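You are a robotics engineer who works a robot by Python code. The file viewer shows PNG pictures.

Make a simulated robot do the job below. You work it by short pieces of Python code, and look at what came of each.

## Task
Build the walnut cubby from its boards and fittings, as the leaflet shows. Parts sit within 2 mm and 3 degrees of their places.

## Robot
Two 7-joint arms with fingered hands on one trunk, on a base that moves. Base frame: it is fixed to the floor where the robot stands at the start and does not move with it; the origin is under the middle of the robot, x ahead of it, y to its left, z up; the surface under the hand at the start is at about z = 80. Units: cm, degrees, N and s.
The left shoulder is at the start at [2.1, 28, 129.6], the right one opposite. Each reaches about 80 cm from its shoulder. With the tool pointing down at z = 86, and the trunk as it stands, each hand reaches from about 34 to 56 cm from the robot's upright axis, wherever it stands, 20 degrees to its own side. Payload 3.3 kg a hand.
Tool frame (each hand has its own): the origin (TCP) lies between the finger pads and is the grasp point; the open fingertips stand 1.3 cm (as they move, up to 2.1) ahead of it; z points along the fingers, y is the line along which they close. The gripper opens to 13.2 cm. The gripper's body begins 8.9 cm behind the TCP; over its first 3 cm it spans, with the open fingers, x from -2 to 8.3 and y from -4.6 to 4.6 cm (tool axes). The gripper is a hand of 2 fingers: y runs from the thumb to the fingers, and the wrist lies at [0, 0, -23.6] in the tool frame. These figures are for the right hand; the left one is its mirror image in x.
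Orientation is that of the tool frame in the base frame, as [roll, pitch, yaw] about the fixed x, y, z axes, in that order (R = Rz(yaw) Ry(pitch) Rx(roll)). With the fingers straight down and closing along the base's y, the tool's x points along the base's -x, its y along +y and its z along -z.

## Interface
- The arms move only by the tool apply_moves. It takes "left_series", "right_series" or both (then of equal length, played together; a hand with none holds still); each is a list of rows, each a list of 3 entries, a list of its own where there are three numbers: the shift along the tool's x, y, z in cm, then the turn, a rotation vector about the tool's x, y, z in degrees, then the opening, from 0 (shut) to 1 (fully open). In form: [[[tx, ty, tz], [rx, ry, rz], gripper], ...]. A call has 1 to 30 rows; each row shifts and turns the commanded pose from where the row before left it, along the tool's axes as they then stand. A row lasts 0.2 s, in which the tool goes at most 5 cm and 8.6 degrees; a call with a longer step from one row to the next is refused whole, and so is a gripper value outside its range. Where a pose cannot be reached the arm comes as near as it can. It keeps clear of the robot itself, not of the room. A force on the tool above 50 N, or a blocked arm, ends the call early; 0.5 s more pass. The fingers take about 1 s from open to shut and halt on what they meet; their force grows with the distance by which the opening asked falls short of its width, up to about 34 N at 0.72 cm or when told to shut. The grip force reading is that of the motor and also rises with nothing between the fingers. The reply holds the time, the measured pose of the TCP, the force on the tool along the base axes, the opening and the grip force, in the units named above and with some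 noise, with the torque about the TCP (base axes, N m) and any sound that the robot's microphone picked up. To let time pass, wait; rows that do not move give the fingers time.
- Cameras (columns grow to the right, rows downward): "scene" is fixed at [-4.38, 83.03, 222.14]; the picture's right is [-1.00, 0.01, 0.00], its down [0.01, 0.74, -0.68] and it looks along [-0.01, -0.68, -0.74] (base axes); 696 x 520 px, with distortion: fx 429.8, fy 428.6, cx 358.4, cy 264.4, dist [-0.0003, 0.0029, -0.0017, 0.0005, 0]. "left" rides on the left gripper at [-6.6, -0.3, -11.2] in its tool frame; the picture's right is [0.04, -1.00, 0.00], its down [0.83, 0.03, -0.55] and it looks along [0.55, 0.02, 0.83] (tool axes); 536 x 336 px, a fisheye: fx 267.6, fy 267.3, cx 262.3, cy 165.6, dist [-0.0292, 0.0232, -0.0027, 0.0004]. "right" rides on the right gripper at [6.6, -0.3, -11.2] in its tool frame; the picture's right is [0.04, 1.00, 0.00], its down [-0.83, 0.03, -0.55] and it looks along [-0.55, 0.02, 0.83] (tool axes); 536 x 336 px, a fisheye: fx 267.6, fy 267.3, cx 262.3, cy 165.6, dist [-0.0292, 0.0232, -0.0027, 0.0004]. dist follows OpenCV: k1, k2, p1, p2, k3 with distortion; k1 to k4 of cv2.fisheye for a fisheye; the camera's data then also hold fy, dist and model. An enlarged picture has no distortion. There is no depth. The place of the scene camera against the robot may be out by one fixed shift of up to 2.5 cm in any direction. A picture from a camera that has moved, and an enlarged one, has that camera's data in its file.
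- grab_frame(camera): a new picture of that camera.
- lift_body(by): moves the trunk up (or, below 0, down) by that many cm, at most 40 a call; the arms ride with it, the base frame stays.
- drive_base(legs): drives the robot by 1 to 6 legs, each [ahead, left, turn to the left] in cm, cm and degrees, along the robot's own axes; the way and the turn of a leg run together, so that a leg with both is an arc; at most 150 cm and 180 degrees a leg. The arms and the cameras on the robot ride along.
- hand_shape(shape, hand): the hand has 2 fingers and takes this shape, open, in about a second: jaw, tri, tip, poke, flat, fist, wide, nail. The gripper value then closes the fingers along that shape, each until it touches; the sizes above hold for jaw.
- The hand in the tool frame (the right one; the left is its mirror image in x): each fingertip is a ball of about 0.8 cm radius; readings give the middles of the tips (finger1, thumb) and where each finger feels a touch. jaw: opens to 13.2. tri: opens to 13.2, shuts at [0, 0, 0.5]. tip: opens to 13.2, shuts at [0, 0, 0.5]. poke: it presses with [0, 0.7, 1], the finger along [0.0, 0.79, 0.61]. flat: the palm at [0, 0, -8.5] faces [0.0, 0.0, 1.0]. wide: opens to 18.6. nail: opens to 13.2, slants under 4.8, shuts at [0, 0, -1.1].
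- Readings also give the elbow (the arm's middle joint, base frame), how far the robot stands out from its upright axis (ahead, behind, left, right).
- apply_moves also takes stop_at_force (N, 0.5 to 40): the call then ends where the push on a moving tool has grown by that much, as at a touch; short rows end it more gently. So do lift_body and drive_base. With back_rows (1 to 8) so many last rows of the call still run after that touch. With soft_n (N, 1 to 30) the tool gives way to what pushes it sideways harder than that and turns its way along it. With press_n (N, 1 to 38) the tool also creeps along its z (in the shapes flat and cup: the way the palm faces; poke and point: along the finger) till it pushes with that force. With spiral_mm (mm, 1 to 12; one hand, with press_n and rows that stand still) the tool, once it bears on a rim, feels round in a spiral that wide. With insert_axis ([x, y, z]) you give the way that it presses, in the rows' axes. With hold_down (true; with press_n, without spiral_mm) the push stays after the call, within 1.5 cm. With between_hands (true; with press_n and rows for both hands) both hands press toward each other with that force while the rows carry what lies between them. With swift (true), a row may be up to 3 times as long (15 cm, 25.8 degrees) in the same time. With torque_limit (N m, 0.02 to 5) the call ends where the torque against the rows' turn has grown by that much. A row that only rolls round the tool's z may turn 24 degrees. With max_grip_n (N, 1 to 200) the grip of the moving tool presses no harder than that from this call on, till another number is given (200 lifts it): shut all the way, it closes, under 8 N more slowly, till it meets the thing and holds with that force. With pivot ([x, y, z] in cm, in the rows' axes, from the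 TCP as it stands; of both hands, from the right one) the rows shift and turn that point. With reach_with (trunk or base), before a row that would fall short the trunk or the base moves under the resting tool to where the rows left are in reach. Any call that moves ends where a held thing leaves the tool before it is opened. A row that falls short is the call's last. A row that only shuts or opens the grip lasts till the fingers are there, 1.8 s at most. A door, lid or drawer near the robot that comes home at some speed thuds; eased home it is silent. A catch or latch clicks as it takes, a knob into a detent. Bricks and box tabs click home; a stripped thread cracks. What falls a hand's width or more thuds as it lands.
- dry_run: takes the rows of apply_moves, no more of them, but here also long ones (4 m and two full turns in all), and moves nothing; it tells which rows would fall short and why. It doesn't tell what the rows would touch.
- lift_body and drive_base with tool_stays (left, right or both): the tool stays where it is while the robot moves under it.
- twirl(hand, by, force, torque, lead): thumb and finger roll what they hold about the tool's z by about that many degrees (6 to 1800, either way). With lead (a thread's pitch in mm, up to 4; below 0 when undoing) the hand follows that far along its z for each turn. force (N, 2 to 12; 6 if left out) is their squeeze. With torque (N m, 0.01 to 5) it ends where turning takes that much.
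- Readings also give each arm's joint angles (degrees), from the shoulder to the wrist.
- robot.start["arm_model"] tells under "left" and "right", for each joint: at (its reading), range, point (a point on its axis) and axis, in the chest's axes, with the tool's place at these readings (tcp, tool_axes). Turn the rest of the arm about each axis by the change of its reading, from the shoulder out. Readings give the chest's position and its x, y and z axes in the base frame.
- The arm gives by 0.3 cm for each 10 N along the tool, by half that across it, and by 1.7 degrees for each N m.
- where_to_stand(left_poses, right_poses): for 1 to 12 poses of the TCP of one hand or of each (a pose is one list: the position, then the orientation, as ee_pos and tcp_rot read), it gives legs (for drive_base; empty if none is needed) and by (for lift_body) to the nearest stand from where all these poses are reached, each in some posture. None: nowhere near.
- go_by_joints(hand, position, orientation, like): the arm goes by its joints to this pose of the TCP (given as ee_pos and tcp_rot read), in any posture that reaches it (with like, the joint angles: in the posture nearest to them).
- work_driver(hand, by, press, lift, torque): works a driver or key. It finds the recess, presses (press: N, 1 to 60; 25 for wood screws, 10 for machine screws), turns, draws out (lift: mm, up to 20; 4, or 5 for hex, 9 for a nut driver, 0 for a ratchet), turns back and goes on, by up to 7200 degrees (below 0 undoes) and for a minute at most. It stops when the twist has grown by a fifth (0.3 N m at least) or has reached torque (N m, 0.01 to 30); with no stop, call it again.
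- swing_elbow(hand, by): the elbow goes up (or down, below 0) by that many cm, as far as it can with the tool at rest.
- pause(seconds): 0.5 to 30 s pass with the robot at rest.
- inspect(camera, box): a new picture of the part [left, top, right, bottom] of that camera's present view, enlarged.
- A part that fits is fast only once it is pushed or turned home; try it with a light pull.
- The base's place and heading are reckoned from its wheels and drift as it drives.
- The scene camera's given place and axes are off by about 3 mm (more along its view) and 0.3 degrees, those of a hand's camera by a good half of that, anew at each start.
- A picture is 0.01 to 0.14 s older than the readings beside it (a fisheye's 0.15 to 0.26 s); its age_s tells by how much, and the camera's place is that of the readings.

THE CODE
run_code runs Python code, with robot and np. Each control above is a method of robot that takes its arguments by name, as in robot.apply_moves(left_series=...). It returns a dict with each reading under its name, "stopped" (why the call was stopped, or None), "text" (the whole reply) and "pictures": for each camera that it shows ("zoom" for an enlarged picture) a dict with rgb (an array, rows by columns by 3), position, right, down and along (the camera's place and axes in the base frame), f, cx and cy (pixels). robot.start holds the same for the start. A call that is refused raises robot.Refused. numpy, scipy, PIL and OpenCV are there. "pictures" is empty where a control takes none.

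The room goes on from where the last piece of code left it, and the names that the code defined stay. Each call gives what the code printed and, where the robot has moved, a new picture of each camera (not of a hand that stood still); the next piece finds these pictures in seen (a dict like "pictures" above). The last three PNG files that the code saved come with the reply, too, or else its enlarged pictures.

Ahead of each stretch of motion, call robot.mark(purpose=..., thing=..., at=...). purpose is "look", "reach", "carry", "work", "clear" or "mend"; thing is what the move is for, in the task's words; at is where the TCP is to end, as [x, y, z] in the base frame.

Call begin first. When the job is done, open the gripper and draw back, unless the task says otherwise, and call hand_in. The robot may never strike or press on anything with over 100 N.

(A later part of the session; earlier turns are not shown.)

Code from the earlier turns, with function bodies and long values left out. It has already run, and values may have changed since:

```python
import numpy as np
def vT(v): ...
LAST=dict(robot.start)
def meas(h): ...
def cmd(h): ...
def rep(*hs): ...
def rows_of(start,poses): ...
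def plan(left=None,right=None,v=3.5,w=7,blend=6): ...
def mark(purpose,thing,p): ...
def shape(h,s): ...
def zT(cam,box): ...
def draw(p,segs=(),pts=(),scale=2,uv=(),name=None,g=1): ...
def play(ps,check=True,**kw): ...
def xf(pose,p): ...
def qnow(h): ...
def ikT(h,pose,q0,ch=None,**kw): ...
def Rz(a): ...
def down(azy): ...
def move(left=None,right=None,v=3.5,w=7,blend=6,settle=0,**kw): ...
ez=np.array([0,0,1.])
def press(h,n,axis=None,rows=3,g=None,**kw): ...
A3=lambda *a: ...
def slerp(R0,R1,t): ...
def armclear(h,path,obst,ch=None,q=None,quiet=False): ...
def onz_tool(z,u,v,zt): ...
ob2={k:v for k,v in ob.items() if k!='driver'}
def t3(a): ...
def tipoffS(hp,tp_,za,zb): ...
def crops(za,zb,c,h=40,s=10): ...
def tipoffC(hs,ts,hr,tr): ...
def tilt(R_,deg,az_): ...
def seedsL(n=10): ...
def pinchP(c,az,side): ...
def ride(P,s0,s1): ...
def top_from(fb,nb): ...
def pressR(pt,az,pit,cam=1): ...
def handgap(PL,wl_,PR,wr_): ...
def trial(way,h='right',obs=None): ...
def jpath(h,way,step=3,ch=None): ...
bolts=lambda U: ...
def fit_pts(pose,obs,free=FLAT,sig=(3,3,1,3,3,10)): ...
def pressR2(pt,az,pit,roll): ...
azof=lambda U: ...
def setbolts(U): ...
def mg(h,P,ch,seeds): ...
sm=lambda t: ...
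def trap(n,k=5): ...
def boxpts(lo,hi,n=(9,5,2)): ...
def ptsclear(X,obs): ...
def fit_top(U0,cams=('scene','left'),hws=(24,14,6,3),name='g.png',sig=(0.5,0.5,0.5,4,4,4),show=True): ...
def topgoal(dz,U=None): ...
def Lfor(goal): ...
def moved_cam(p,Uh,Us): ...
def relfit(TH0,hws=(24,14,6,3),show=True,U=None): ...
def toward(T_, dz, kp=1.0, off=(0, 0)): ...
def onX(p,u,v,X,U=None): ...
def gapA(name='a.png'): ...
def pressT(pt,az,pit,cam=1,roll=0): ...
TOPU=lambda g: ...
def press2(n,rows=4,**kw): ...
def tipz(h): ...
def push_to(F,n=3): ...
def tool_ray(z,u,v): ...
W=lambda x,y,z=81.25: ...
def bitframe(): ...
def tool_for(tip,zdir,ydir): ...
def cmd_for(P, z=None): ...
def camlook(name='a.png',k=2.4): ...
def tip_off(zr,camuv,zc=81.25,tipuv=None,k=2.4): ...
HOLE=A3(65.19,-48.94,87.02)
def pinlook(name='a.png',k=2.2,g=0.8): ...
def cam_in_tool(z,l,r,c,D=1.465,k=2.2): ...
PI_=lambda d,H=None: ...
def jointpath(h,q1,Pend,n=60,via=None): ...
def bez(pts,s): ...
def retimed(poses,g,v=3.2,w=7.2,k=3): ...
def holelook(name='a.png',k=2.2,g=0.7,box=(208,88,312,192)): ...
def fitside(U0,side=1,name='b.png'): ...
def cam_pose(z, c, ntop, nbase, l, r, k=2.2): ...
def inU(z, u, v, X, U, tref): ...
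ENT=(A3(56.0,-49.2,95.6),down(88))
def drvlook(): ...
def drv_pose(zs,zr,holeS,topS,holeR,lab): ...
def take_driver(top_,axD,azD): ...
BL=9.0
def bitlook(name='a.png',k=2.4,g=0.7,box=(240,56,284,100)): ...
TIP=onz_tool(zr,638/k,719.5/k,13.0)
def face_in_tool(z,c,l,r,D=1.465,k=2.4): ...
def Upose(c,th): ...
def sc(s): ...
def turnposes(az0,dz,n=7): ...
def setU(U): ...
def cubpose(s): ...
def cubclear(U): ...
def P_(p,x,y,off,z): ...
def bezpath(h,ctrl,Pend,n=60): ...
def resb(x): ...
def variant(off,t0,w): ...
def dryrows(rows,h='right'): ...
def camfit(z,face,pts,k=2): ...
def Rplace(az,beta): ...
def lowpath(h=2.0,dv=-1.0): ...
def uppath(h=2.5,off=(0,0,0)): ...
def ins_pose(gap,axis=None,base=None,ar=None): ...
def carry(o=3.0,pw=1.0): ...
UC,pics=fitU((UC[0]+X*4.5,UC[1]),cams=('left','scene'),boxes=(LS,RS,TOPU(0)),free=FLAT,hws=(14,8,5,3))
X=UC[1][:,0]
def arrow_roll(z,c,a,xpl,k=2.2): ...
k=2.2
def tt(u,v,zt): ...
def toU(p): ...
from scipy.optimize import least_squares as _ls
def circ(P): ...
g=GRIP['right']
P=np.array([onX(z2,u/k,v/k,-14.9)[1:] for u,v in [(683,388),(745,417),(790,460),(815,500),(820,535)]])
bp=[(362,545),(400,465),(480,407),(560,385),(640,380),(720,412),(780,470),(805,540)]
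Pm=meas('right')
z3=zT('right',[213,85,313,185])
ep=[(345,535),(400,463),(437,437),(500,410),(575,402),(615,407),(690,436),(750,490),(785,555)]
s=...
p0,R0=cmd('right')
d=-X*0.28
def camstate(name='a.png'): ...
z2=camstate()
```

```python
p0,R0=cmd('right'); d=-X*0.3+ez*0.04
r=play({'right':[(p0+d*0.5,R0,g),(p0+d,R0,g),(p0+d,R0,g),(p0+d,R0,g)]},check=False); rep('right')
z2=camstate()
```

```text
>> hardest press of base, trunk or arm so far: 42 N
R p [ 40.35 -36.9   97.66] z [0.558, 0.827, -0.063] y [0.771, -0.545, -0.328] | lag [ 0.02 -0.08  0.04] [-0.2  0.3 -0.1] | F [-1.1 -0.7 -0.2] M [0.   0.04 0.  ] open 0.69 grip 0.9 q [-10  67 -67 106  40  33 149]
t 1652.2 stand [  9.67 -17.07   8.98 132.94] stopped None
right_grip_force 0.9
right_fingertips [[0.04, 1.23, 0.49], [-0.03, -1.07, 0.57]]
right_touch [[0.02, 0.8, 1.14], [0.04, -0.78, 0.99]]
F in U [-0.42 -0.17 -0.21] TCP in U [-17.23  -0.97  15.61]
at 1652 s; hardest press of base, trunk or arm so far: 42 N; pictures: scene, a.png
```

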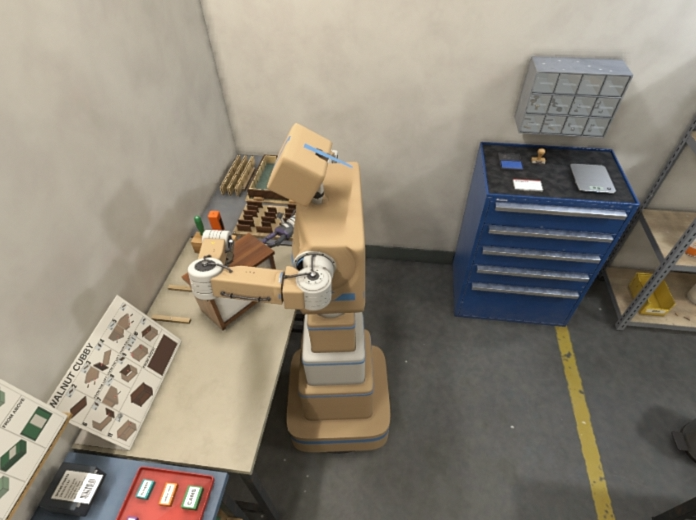

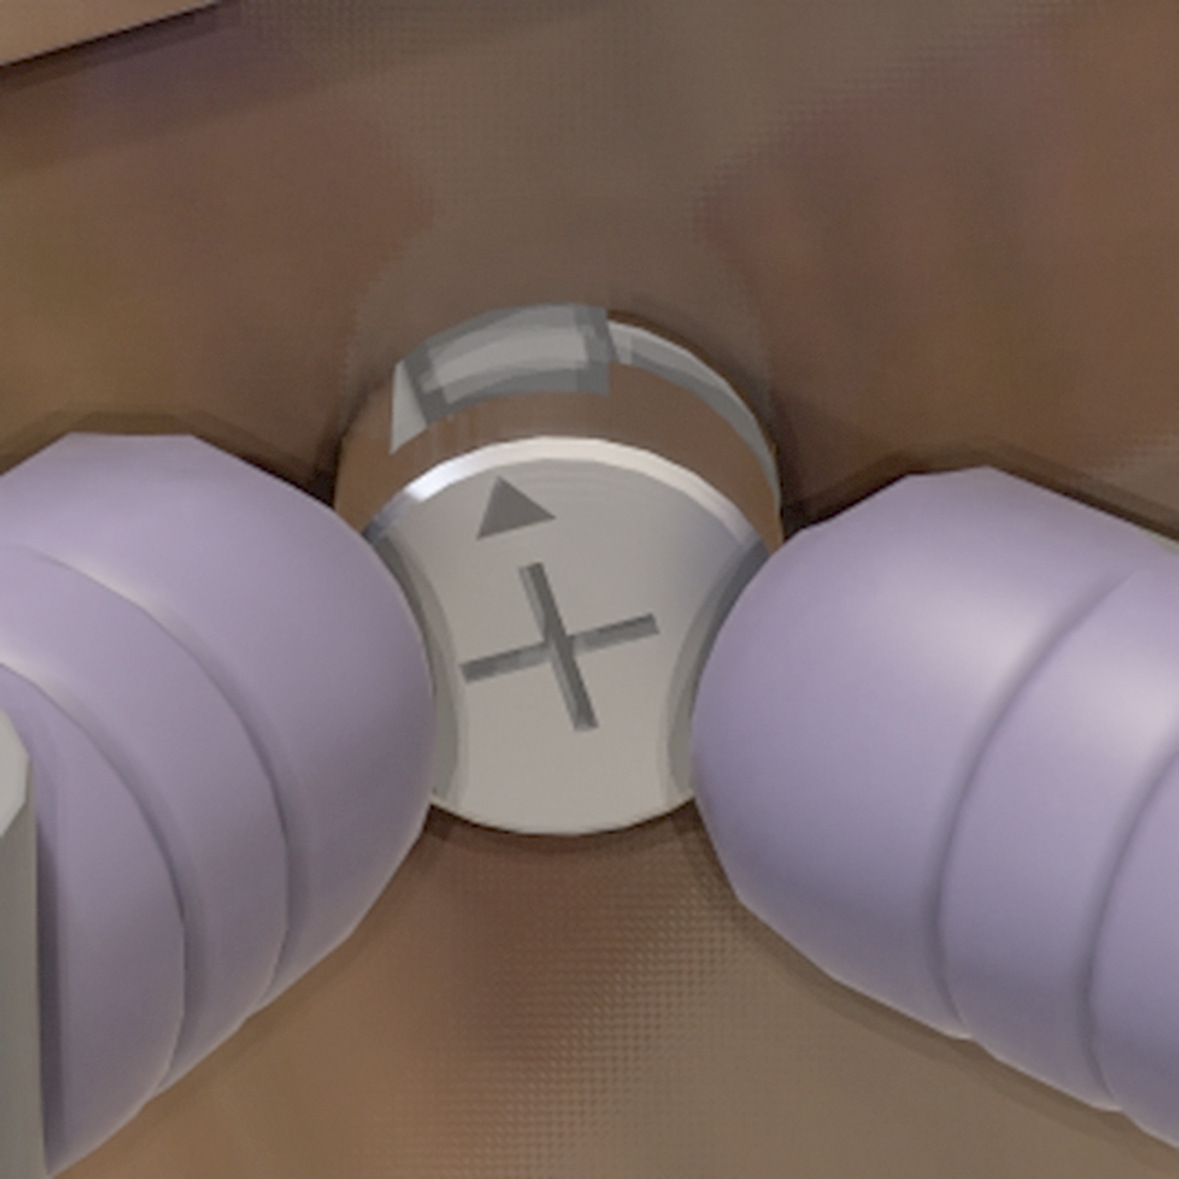

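```python
p0,R0=cmd('right'); d=X*0.6
mark('work','cam for side B',p0+d)
r=play({'right':[(p0+d*i/4,R0,0) for i in (1,2,3,4,4,4)]},check=False,max_grip_n=8,stop_at_force=7); rep('right')
z2=camstate()
```

```text
>> hardest press of base, trunk or arm so far: 42 N
R p [ 40.69 -36.3   97.56] z [0.558, 0.827, -0.064] y [0.771, -0.546, -0.328] | lag [ 0.01  0.03 -0.06] [-0.3  0.3 -0.1] | F [-0.3 -3.2 -2.3] M [-0.    0.03 -0.05] open 0.29 grip 7.9 q [ -9  67 -67 106  39  32 148]
t 1653.8 stand [  9.68 -17.07   8.98 132.92] stopped None
right_grip_force 7.9
right_fingertips [[-0.04, 0.87, 0.41], [-0.03, -0.55, 0.33]]
right_touch [[0.07, 0.66, 1.31], [0.01, -0.69, 1.12]]
F in U [-1.98 -2.13 -1.38] TCP in U [-16.54  -0.9   15.51]
at 1654 s; hardest press of base, trunk or arm so far: 42 N; pictures: scene, right, a.png
```

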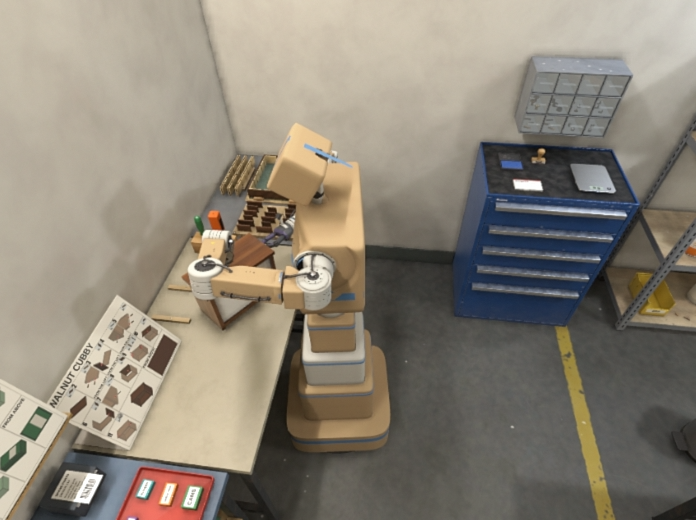

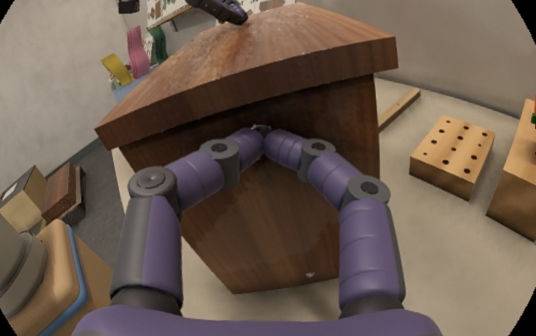

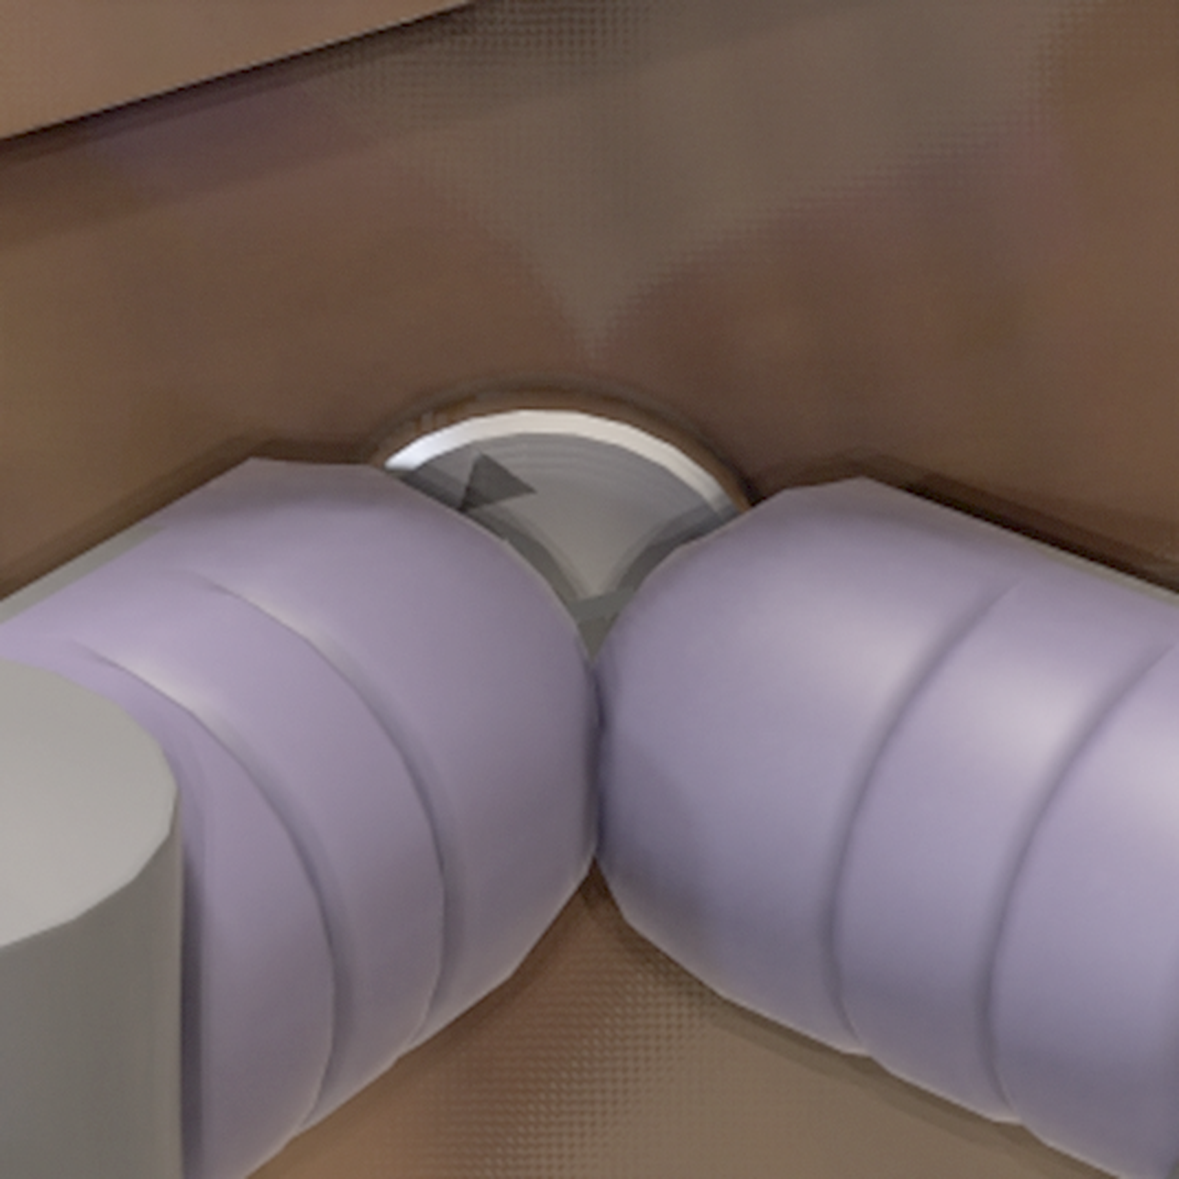

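```python
r=press('right',9,axis=X,rows=4); rep()
z2=camstate()
```

```text
>> hardest press of base, trunk or arm so far: 42 N
pressed [ 0.02 -0.04  0.1 ] mean [-2.37, -5.79, -1.92]
L p [ 51.56 -18.38 103.15] z [0.397, -0.355, -0.846] y [-0.679, -0.734, -0.01] | lag [-0.06 -0.07  0.1 ] [ 0.1 -0.1  0.1] | F [-2.   3.1 21.5] M [ 0.1  -0.13  0.02] open 0.31 grip 0.2 q [  93   -2 -103   91  -52  -18   38]
R p [ 40.71 -36.33  97.66] z [0.561, 0.825, -0.065] y [0.769, -0.549, -0.327] | lag [0. 0. 0.] [0. 0. 0.] | F [-2.3 -7.2 -1.8] M [-0.02  0.03 -0.07] open 0.41 grip 7.8 q [ -9  67 -67 106  39  31 148]
t 1654.9 stand [  9.67 -17.08   8.98 133.11] stopped None
right_grip_force 7.8
right_fingertips [[-0.04, 0.87, 0.41], [-0.03, -0.55, 0.33]]
right_touch [[0.22, 0.65, 1.36], [-0.03, -0.63, 1.19]]
F in U [-5.87 -2.16 -1.92] TCP in U [-16.56  -0.94  15.61]
at 1655 s; hardest press of base, trunk or arm so far: 42 N; pictures: scene, a.png
```

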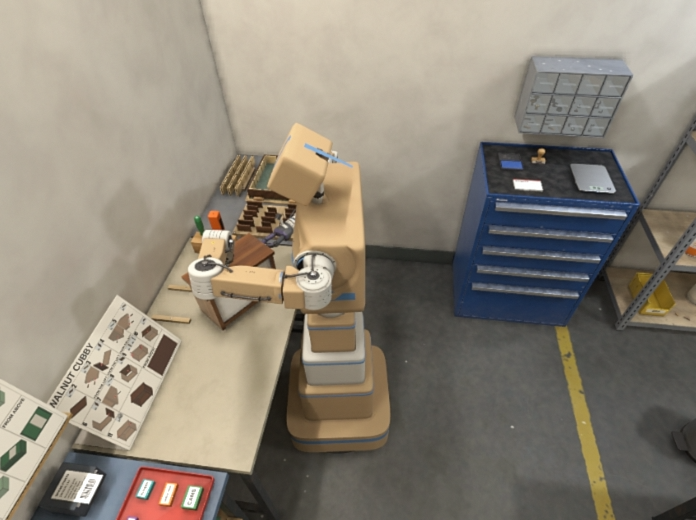

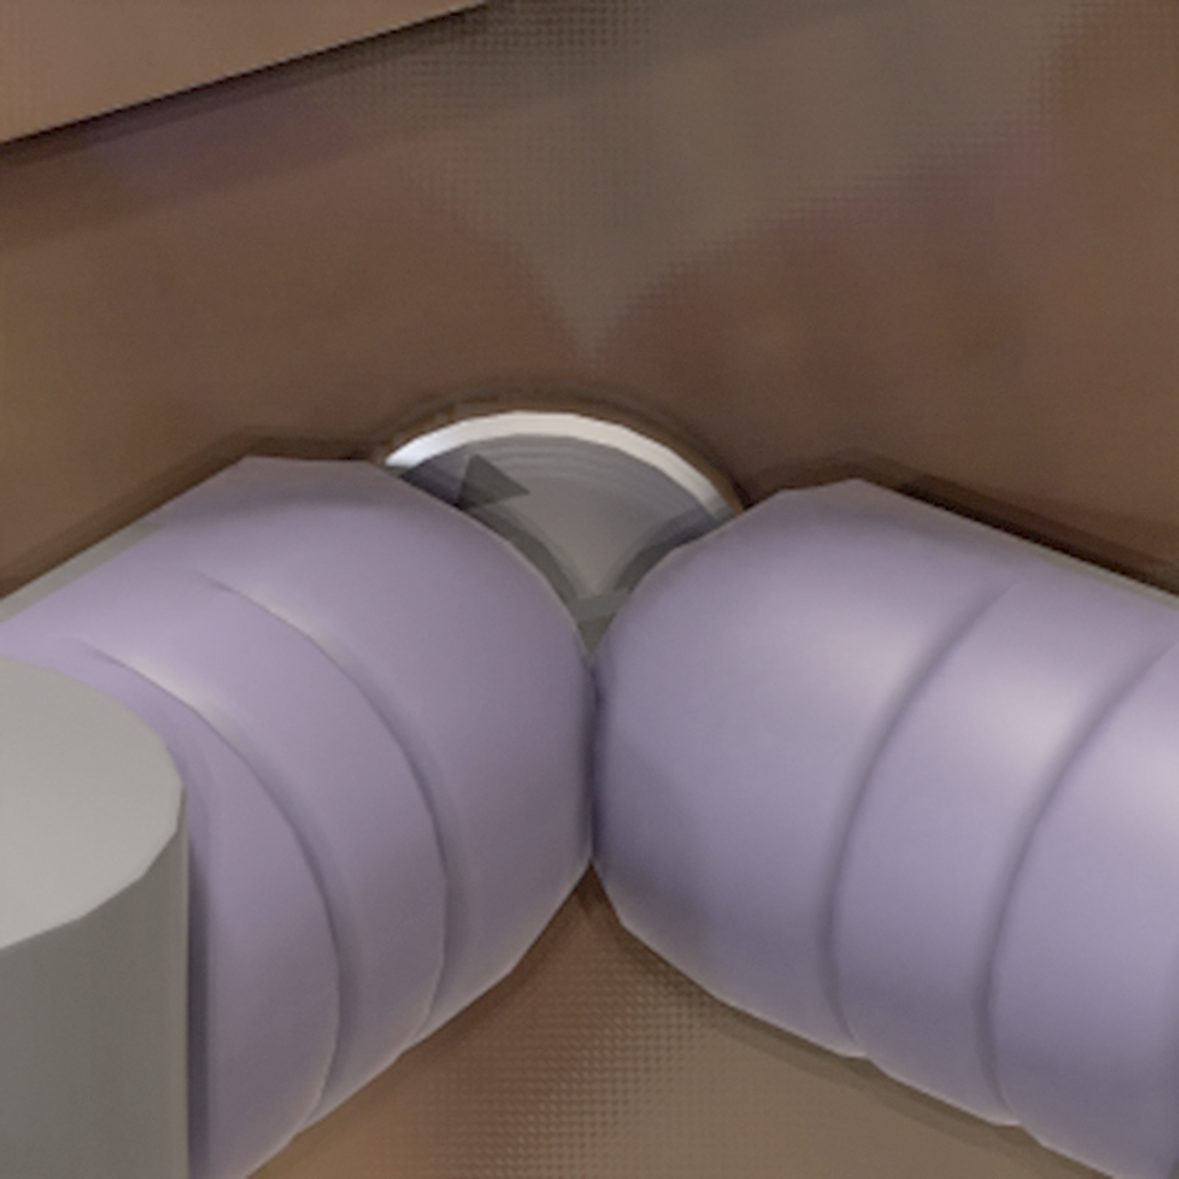

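```python
p0,R0=cmd('right'); y_=R0[:,1]
pa=p0-X*0.4; pb=pa-y_*0.7; pc=pb+X*0.25
r=play({'right':[(pa,R0,0),(pa-y_*0.2,R0,0),(pb,R0,0),(pb,R0,0),(pc,R0,0)]},check=False)
r=press('right',9,axis=X,rows=5); rep('right')
z2=camstate()
```

```text
>> hardest press of base, trunk or arm so far: 42 N
>> stopped in row 5 (right hand): the held thing left the tool; the commanded pose is now the measured one
>> hardest press of base, trunk or arm so far: 42 N
pressed [0.17 0.08 0.03] mean [-0.83, -8.56, -0.4]
R p [ 40.39 -36.    97.79] z [0.564, 0.823, -0.069] y [0.767, -0.553, -0.325] | lag [0. 0. 0.] [0. 0. 0.] | F [ -2.8 -11.   -0.4] M [-0.01 -0.03 -0.14] open 0.54 grip 8.4 q [-10  67 -67 108  39  30 147]
t 1657.6 stand [  9.67 -17.08   8.98 133.03] stopped None
right_grip_force 8.4
right_fingertips [[0.0, 0.88, 0.4], [0.02, -0.4, 0.19]]
right_touch [[0.32, 0.7, 1.15], [0.29, -0.06, 0.83]]
F in U [-6.88 -5.16 -0.4 ] TCP in U [-16.48  -0.49  15.74]
at 1658 s; hardest press of base, trunk or arm so far: 42 N; pictures: scene, right, a.png
```

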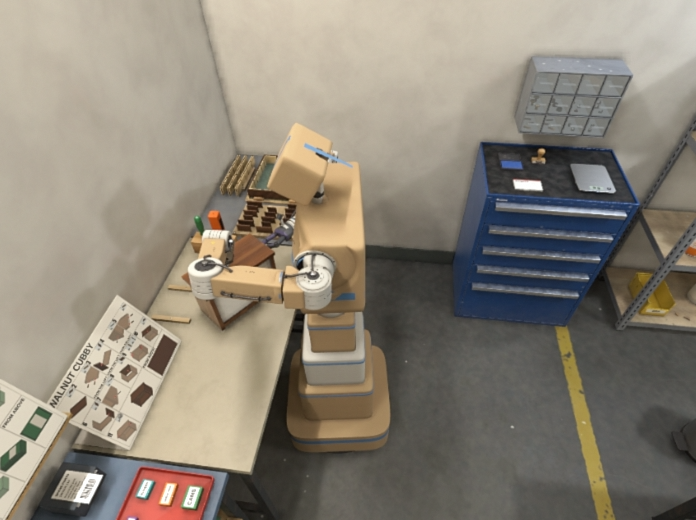

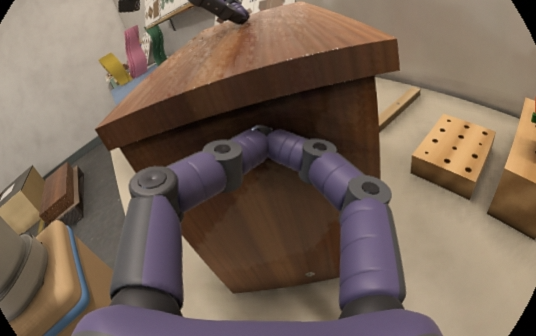

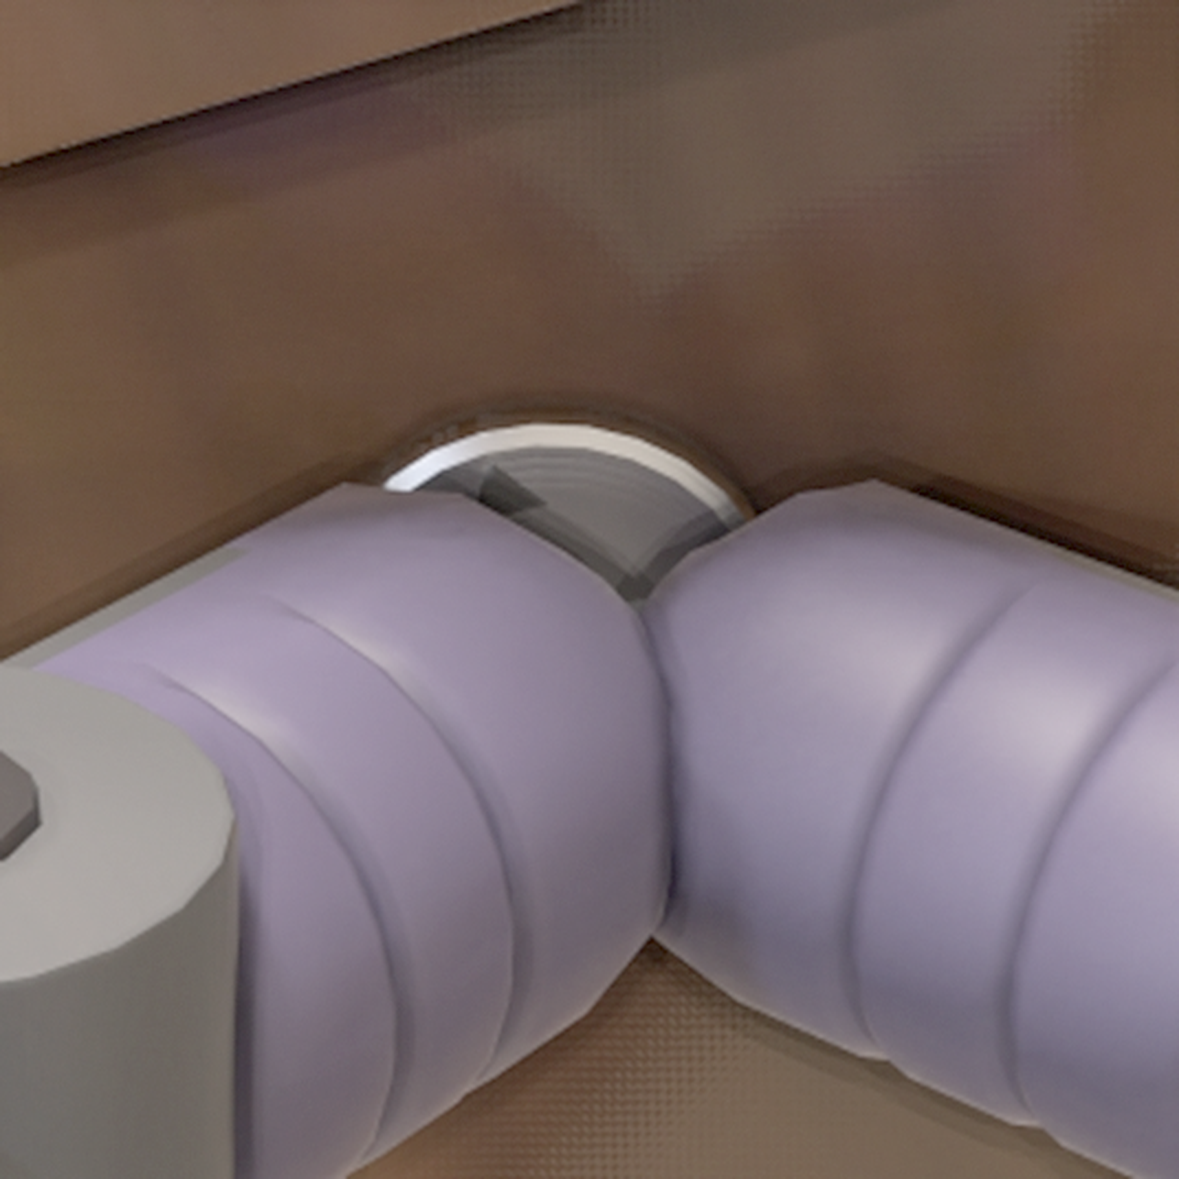

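```python
p0,R0=cmd('right'); d=-X*2.0
mark('clear','cam for side B',p0+d)
r=play({'right':[(p0+d*0.15,R0,0.05),(p0+d*0.5,R0,0.1),(p0+d,R0,0.12),(p0+d,R0,0.12),(p0+d,R0,0.12),(p0+d,R0,0.12)]},check=False); rep()
z2=zT('right',[243,98,285,140]); draw(z2,scale=2.2,name='a.png',g=0.55)
```

```text
>> hardest press of base, trunk or arm so far: 42 N
L p [ 51.58 -18.36 102.98] z [0.395, -0.358, -0.846] y [-0.68, -0.733, -0.007] | lag [-0.04 -0.05 -0.07] [-0.1  0.1 -0.1] | F [-2.7  2.6 19.1] M [ 0.07 -0.07  0.  ] open 0.49 grip 0.1 q [  93   -2 -103   91  -52  -18   38]
R p [ 39.42 -37.35  97.81] z [0.563, 0.824, -0.067] y [0.767, -0.551, -0.327] | lag [0.18 0.29 0.02] [0.2 0.  0.1] | F [-0.2  0.2 -0.6] M [0.01 0.02 0.  ] open 1.63 grip 0.0 q [-12  68 -67 107  42  33 148]
t 1659.3 stand [  9.67 -17.07   8.98 133.07] stopped None
at 1659 s; hardest press of base, trunk or arm so far: 42 N; pictures: scene, right, a.png
```

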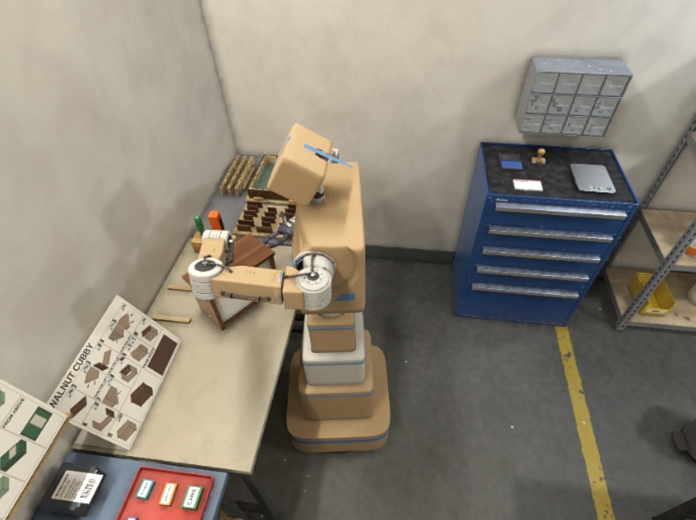

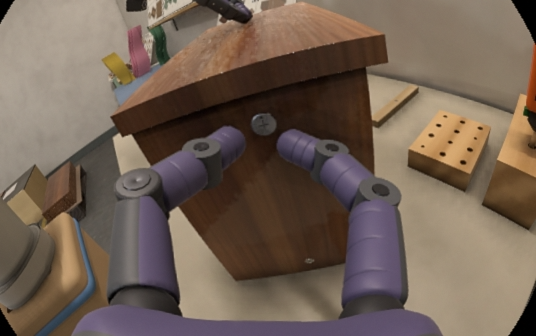

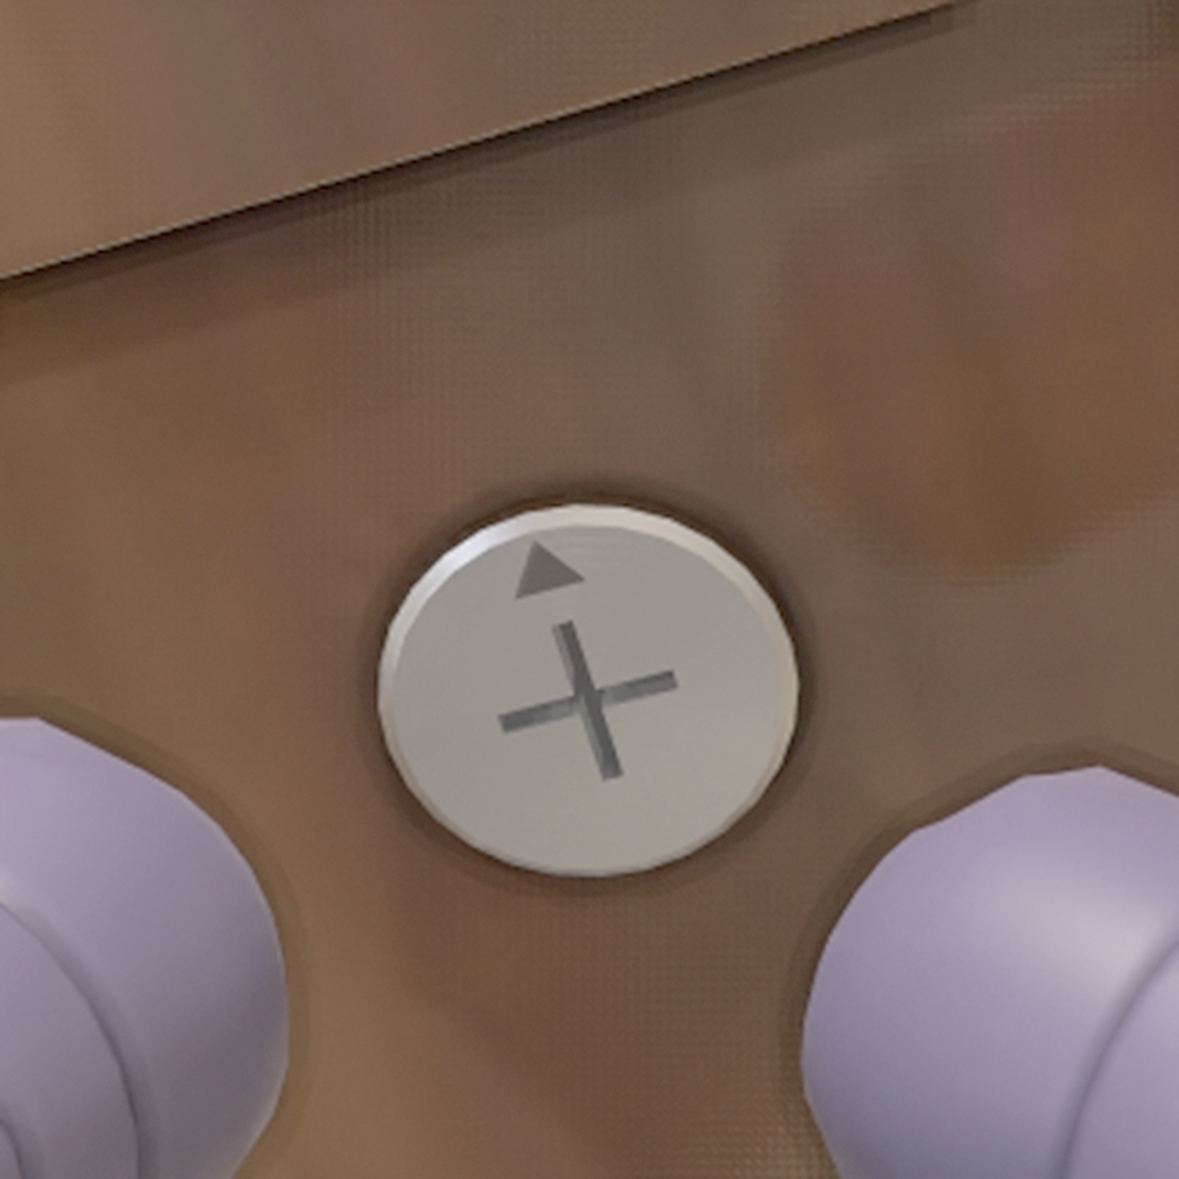

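```python
pts=[(378,690),(400,612),(470,538),(585,503),(690,530),(770,600),(798,685),(765,790),(690,853),(595,877),(490,850),(405,770)]
for Xw in(-15.4,-15.25,-15.1):
    P=np.array([onX(z2,u/k,v/k,Xw)[1:] for u,v in pts]); print(Xw,circ(P),onX(z2,588/k,701/k,Xw-0.05).round(2))
print(TIP,BL,HOLE,ENT if 'ENT' in globals() else None)
```

```text
-15.4 (array([-0.55, 15.76,  0.72]), np.float64(0.014)) [-15.45  -0.55  15.77]
-15.25 (array([-0.53, 15.68,  0.72]), np.float64(0.014)) [-15.3   -0.53  15.69]
-15.1 (array([-0.51, 15.6 ,  0.73]), np.float64(0.014)) [-15.15  -0.5   15.61]
[-0.17 -0.   13.  ] 9.0 [ 65.19 -48.94  87.02] (array([ 56. , -49.2,  95.6]), array([[-1.  ,  0.03,  0.  ],
       [ 0.03,  1.  ,  0.  ],
       [ 0.  ,  0.  , -1.  ]]))
at 1659 s; hardest press of base, trunk or arm so far: 42 N; pictures: none, as the robot has not moved
```

```python
Unew=fitside(UC,side=-1,name='b.png'); print(Unew[0],np.degrees(np.arctan2(Unew[1][1,0],Unew[1][0,0])),Unew[1][:,2])
CAMB=xf(UC,[-15.2,-0.52,15.65]); print('cam B',CAMB, Unew[1].T@(CAMB-Unew[0]))
P0=cmd('right')
for v1,s1,v2,s2 in [((38,-43,99),0.12,(46,-51,98),0.65),((38,-44,100),0.2,(48,-51.5,98.5),0.75),((39,-44,99),0.15,(49,-51,97),0.8)]:
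    way=[(A3(*v1),slerp(P0[1],ENT[1],s1),0.3),(A3(*v2),slerp(P0[1],ENT[1],s2),0.7),(ENT[0],ENT[1],0.9)]
    print(trial(way)); ps=plan(right=way)['right']; armclear('right',ps,ob2)
print(list(ob2.keys()))
```

```text
fit: d [-0.22  0.14  0.04  0.1  -0.07 -0.98] inliers 167/290
[ 49.23 -22.1   82.09] 53.96242680967812 [-0. -0.  1.]
cam B [ 41.15 -34.98  97.7 ] [-15.14  -1.04  15.64]
(24, 'every row is in reach', {'top': (2.2, 0)})
right arm {}
(24, 'every row is in reach', {'top': (2.1, 0)})
right arm {}
(24, 'every row is in reach', {'top': (2.2, 0)})
right arm {}
['manual', 'stand', 'holder', 'table', 'bot', 'B', 'A', 'panel', 'leaflet', 'driver', 'top', 'rack', 'plate', 'table2']
at 1659 s; hardest press of base, trunk or arm so far: 42 N; pictures: scene, b.png
```

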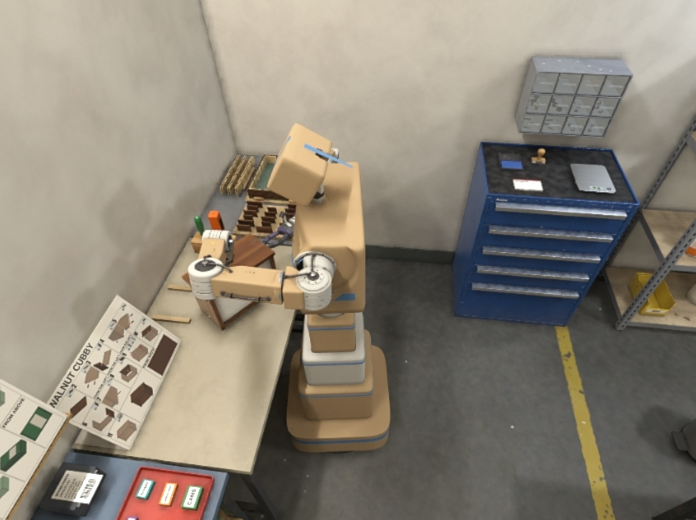

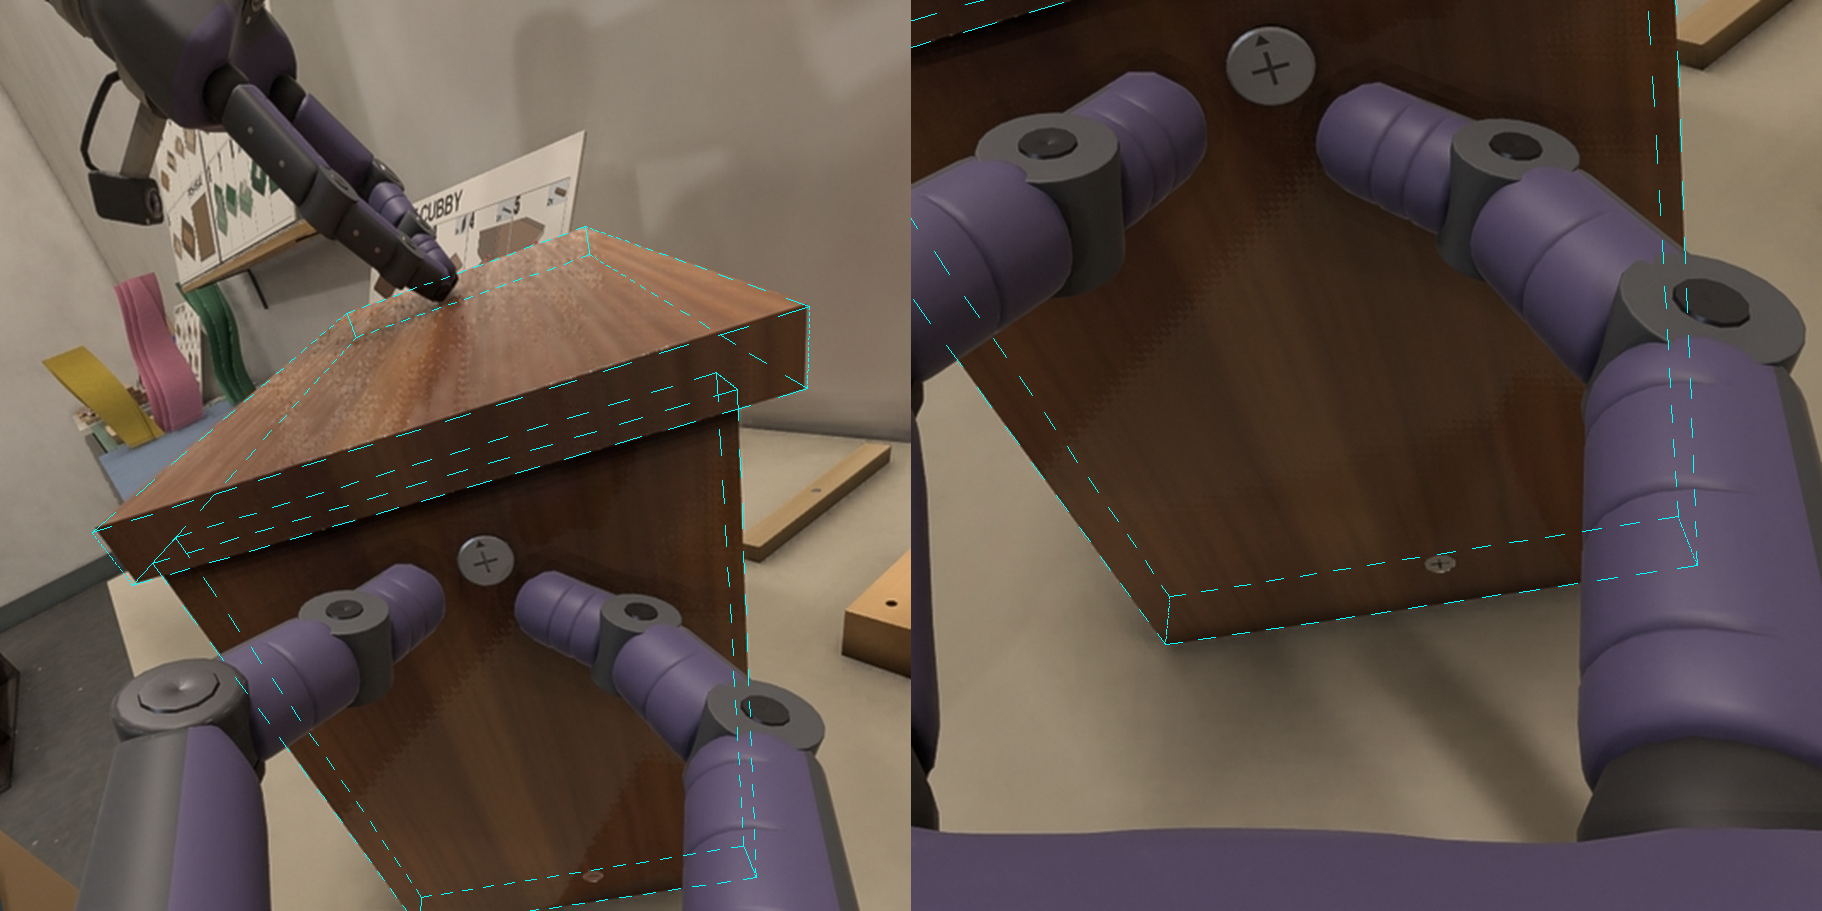

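```python
UC=(A3(Unew[0][0],Unew[0][1],82.05),Rz(53.96)); TH=53.96; X=UC[1][:,0].copy(); setU(UC); HB=xf(UC,[-15.1,-1.03,15.63])
way1=[(A3(38,-43,99),slerp(P0[1],ENT[1],0.12),0.3),(A3(46,-51,98),slerp(P0[1],ENT[1],0.65),0.7),(ENT[0],ENT[1],0.9)]
PD=tool_for(HB-X*1.0,X,ez); print(PD)
Pg=(A3(65,-49,93.6),down(88)); Pl=(A3(65,-49,102.4),down(88))
def chain(ways):
    rows=[]; P=cmd('right')
    for (p,R),n in ways:
        for i in range(1,n+1): rows.append((P[0]+(p-P[0])*i/n,slerp(P[1],R,i/n),0.5))
        P=(p,R)
    return rows
for via1,via2 in [((55,-51,103.3),(41,-51.5,101))]:
    rows=chain([(way1[0][:2],2),(way1[1][:2],4),(ENT,3),(Pg,1),(Pl,1),((A3(*via1),slerp(PD[1],Pl[1],0.7)),5),((A3(*via2),slerp(PD[1],Pl[1],0.3)),6),((PD[0]-X*3,PD[1]),5),((PD[0]+X*1.5,PD[1]),2)])
    print(len(rows),robot.dry_run(right_series=rows_of(cmd('right'),rows))['text'][:600])
    q=qnow('right')
    for x in rows:
        q,e,m_=ikT('right',x[:2],q,None,iters=30); print(np.round(q).astype(int),np.round(e,2))
```

```text
(array([ 32.81, -46.14,  97.71]), array([[-0.8 , -0.12,  0.59],
       [ 0.58,  0.1 ,  0.81],
       [-0.16,  0.99, -0.  ]]))
29 every row is in reach
right fingertips at the last pose, as now bent (base frame): [[28.3, -48.1, 99.2], [28.7, -48.4, 96.0]]
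[-17  75 -60 105  37  40 146] 0.0
[-17  81 -58 103  34  46 143] 0.0
[ -4  85 -54  99   7  52 126] 0.0
[ 15  82 -50  92 -37  51  97] 0.0
[ 50  77 -72  84 -63  43  74] 0.0
[ 77  72 -95  82 -70  35  61] 0.0
[  87   63 -105   82  -70   26   57] 0.0
[  91   55 -109   83  -70   15   52] 0.0
[  91   47 -110   83  -71    3   47] 0.0
[  85   21 -124   28  -66   29   26] 0.0
[  98   26 -123   41  -76   27   28] 0.0
[ 100   39 -115   61  -73   19   35] 0.0
[ 100   50 -110   74  -70   15   39] 0.0
[  98   60 -104   84  -69   13   41] 0.0
[ 93  68 -98  92 -66  12  41] 0.0
[ 86  77 -90  98 -62  13  41] 0.0
[ 74  85 -83 105 -54  15  41] 0.0
[ 61  92 -79 109 -41  18  40] 0.0
[ 50  98 -80 112 -24  22  40] 0.0
[ 39 102 -83 114  -6  26  40] 0.0
[ 27 103 -86 113  13  30  40] 0.0
[ 15 100 -89 110  31  35  41] 0.0
[  3  96 -88 107  46  37  43] 0.0
[ -7  89 -85 103  58  40  45] 0.0
[-19  82 -78  97  66  43  47] 0.0
[-32  74 -63  91  68  50  49] 0.0
[-41  64 -48  86  65  59  50] 0.0
[-37  65 -52  90  61  55  45] 0.0
[-32  66 -56  93  58  51  42] 0.0
at 1659 s; hardest press of base, trunk or arm so far: 42 N; pictures: scene
```

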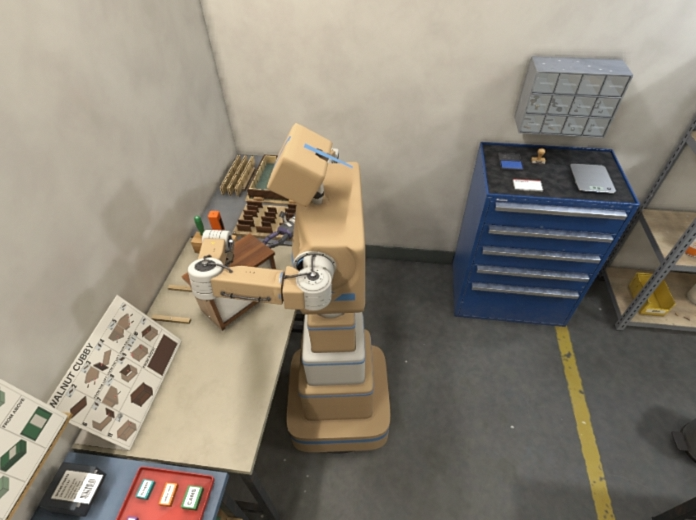

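```python
way1=[(A3(38,-43,99),slerp(P0[1],ENT[1],0.12),0.3),(A3(46,-51,98),slerp(P0[1],ENT[1],0.65),0.7),(ENT[0],ENT[1],1.0)]
print(trial(way1))
mark('reach','driver',ENT[0])
r=move(right=way1,max_grip_n=200); 
if not r['stopped']: shape('right','jaw')
rep(); zs,zr=drvlook()
```

```text
(24, 'every row is in reach', {'top': (2.2, 0)})
>> hardest press of base, trunk or arm so far: 42 N
>> hardest press of base, trunk or arm so far: 42 N
L p [ 51.69 -18.39 103.04] z [0.396, -0.357, -0.846] y [-0.679, -0.734, -0.007] | lag [ 0.06 -0.08 -0.01] [-0.1  0.1  0. ] | F [-2.7  2.8 19.9] M [ 0.05 -0.09 -0.01] open 0.34 grip 0.0 q [  93   -2 -103   91  -52  -19   38]
R p [ 56.22 -48.77  95.49] z [0.004, 0.005, -1.0] y [0.037, 0.999, 0.005] | lag [ 0.22  0.43 -0.11] [ 0.3 -0.2 -0.1] | F [-0.6  0.  -0.7] M [-0.    0.03 -0.01] open 13.2 grip 0.1 q [  90   47 -109   84  -71    2   48]
t 1665.6 stand [  9.68 -17.07   8.98 133.26] stopped None
at 1666 s; hardest press of base, trunk or arm so far: 42 N; pictures: scene, right, a.png
```

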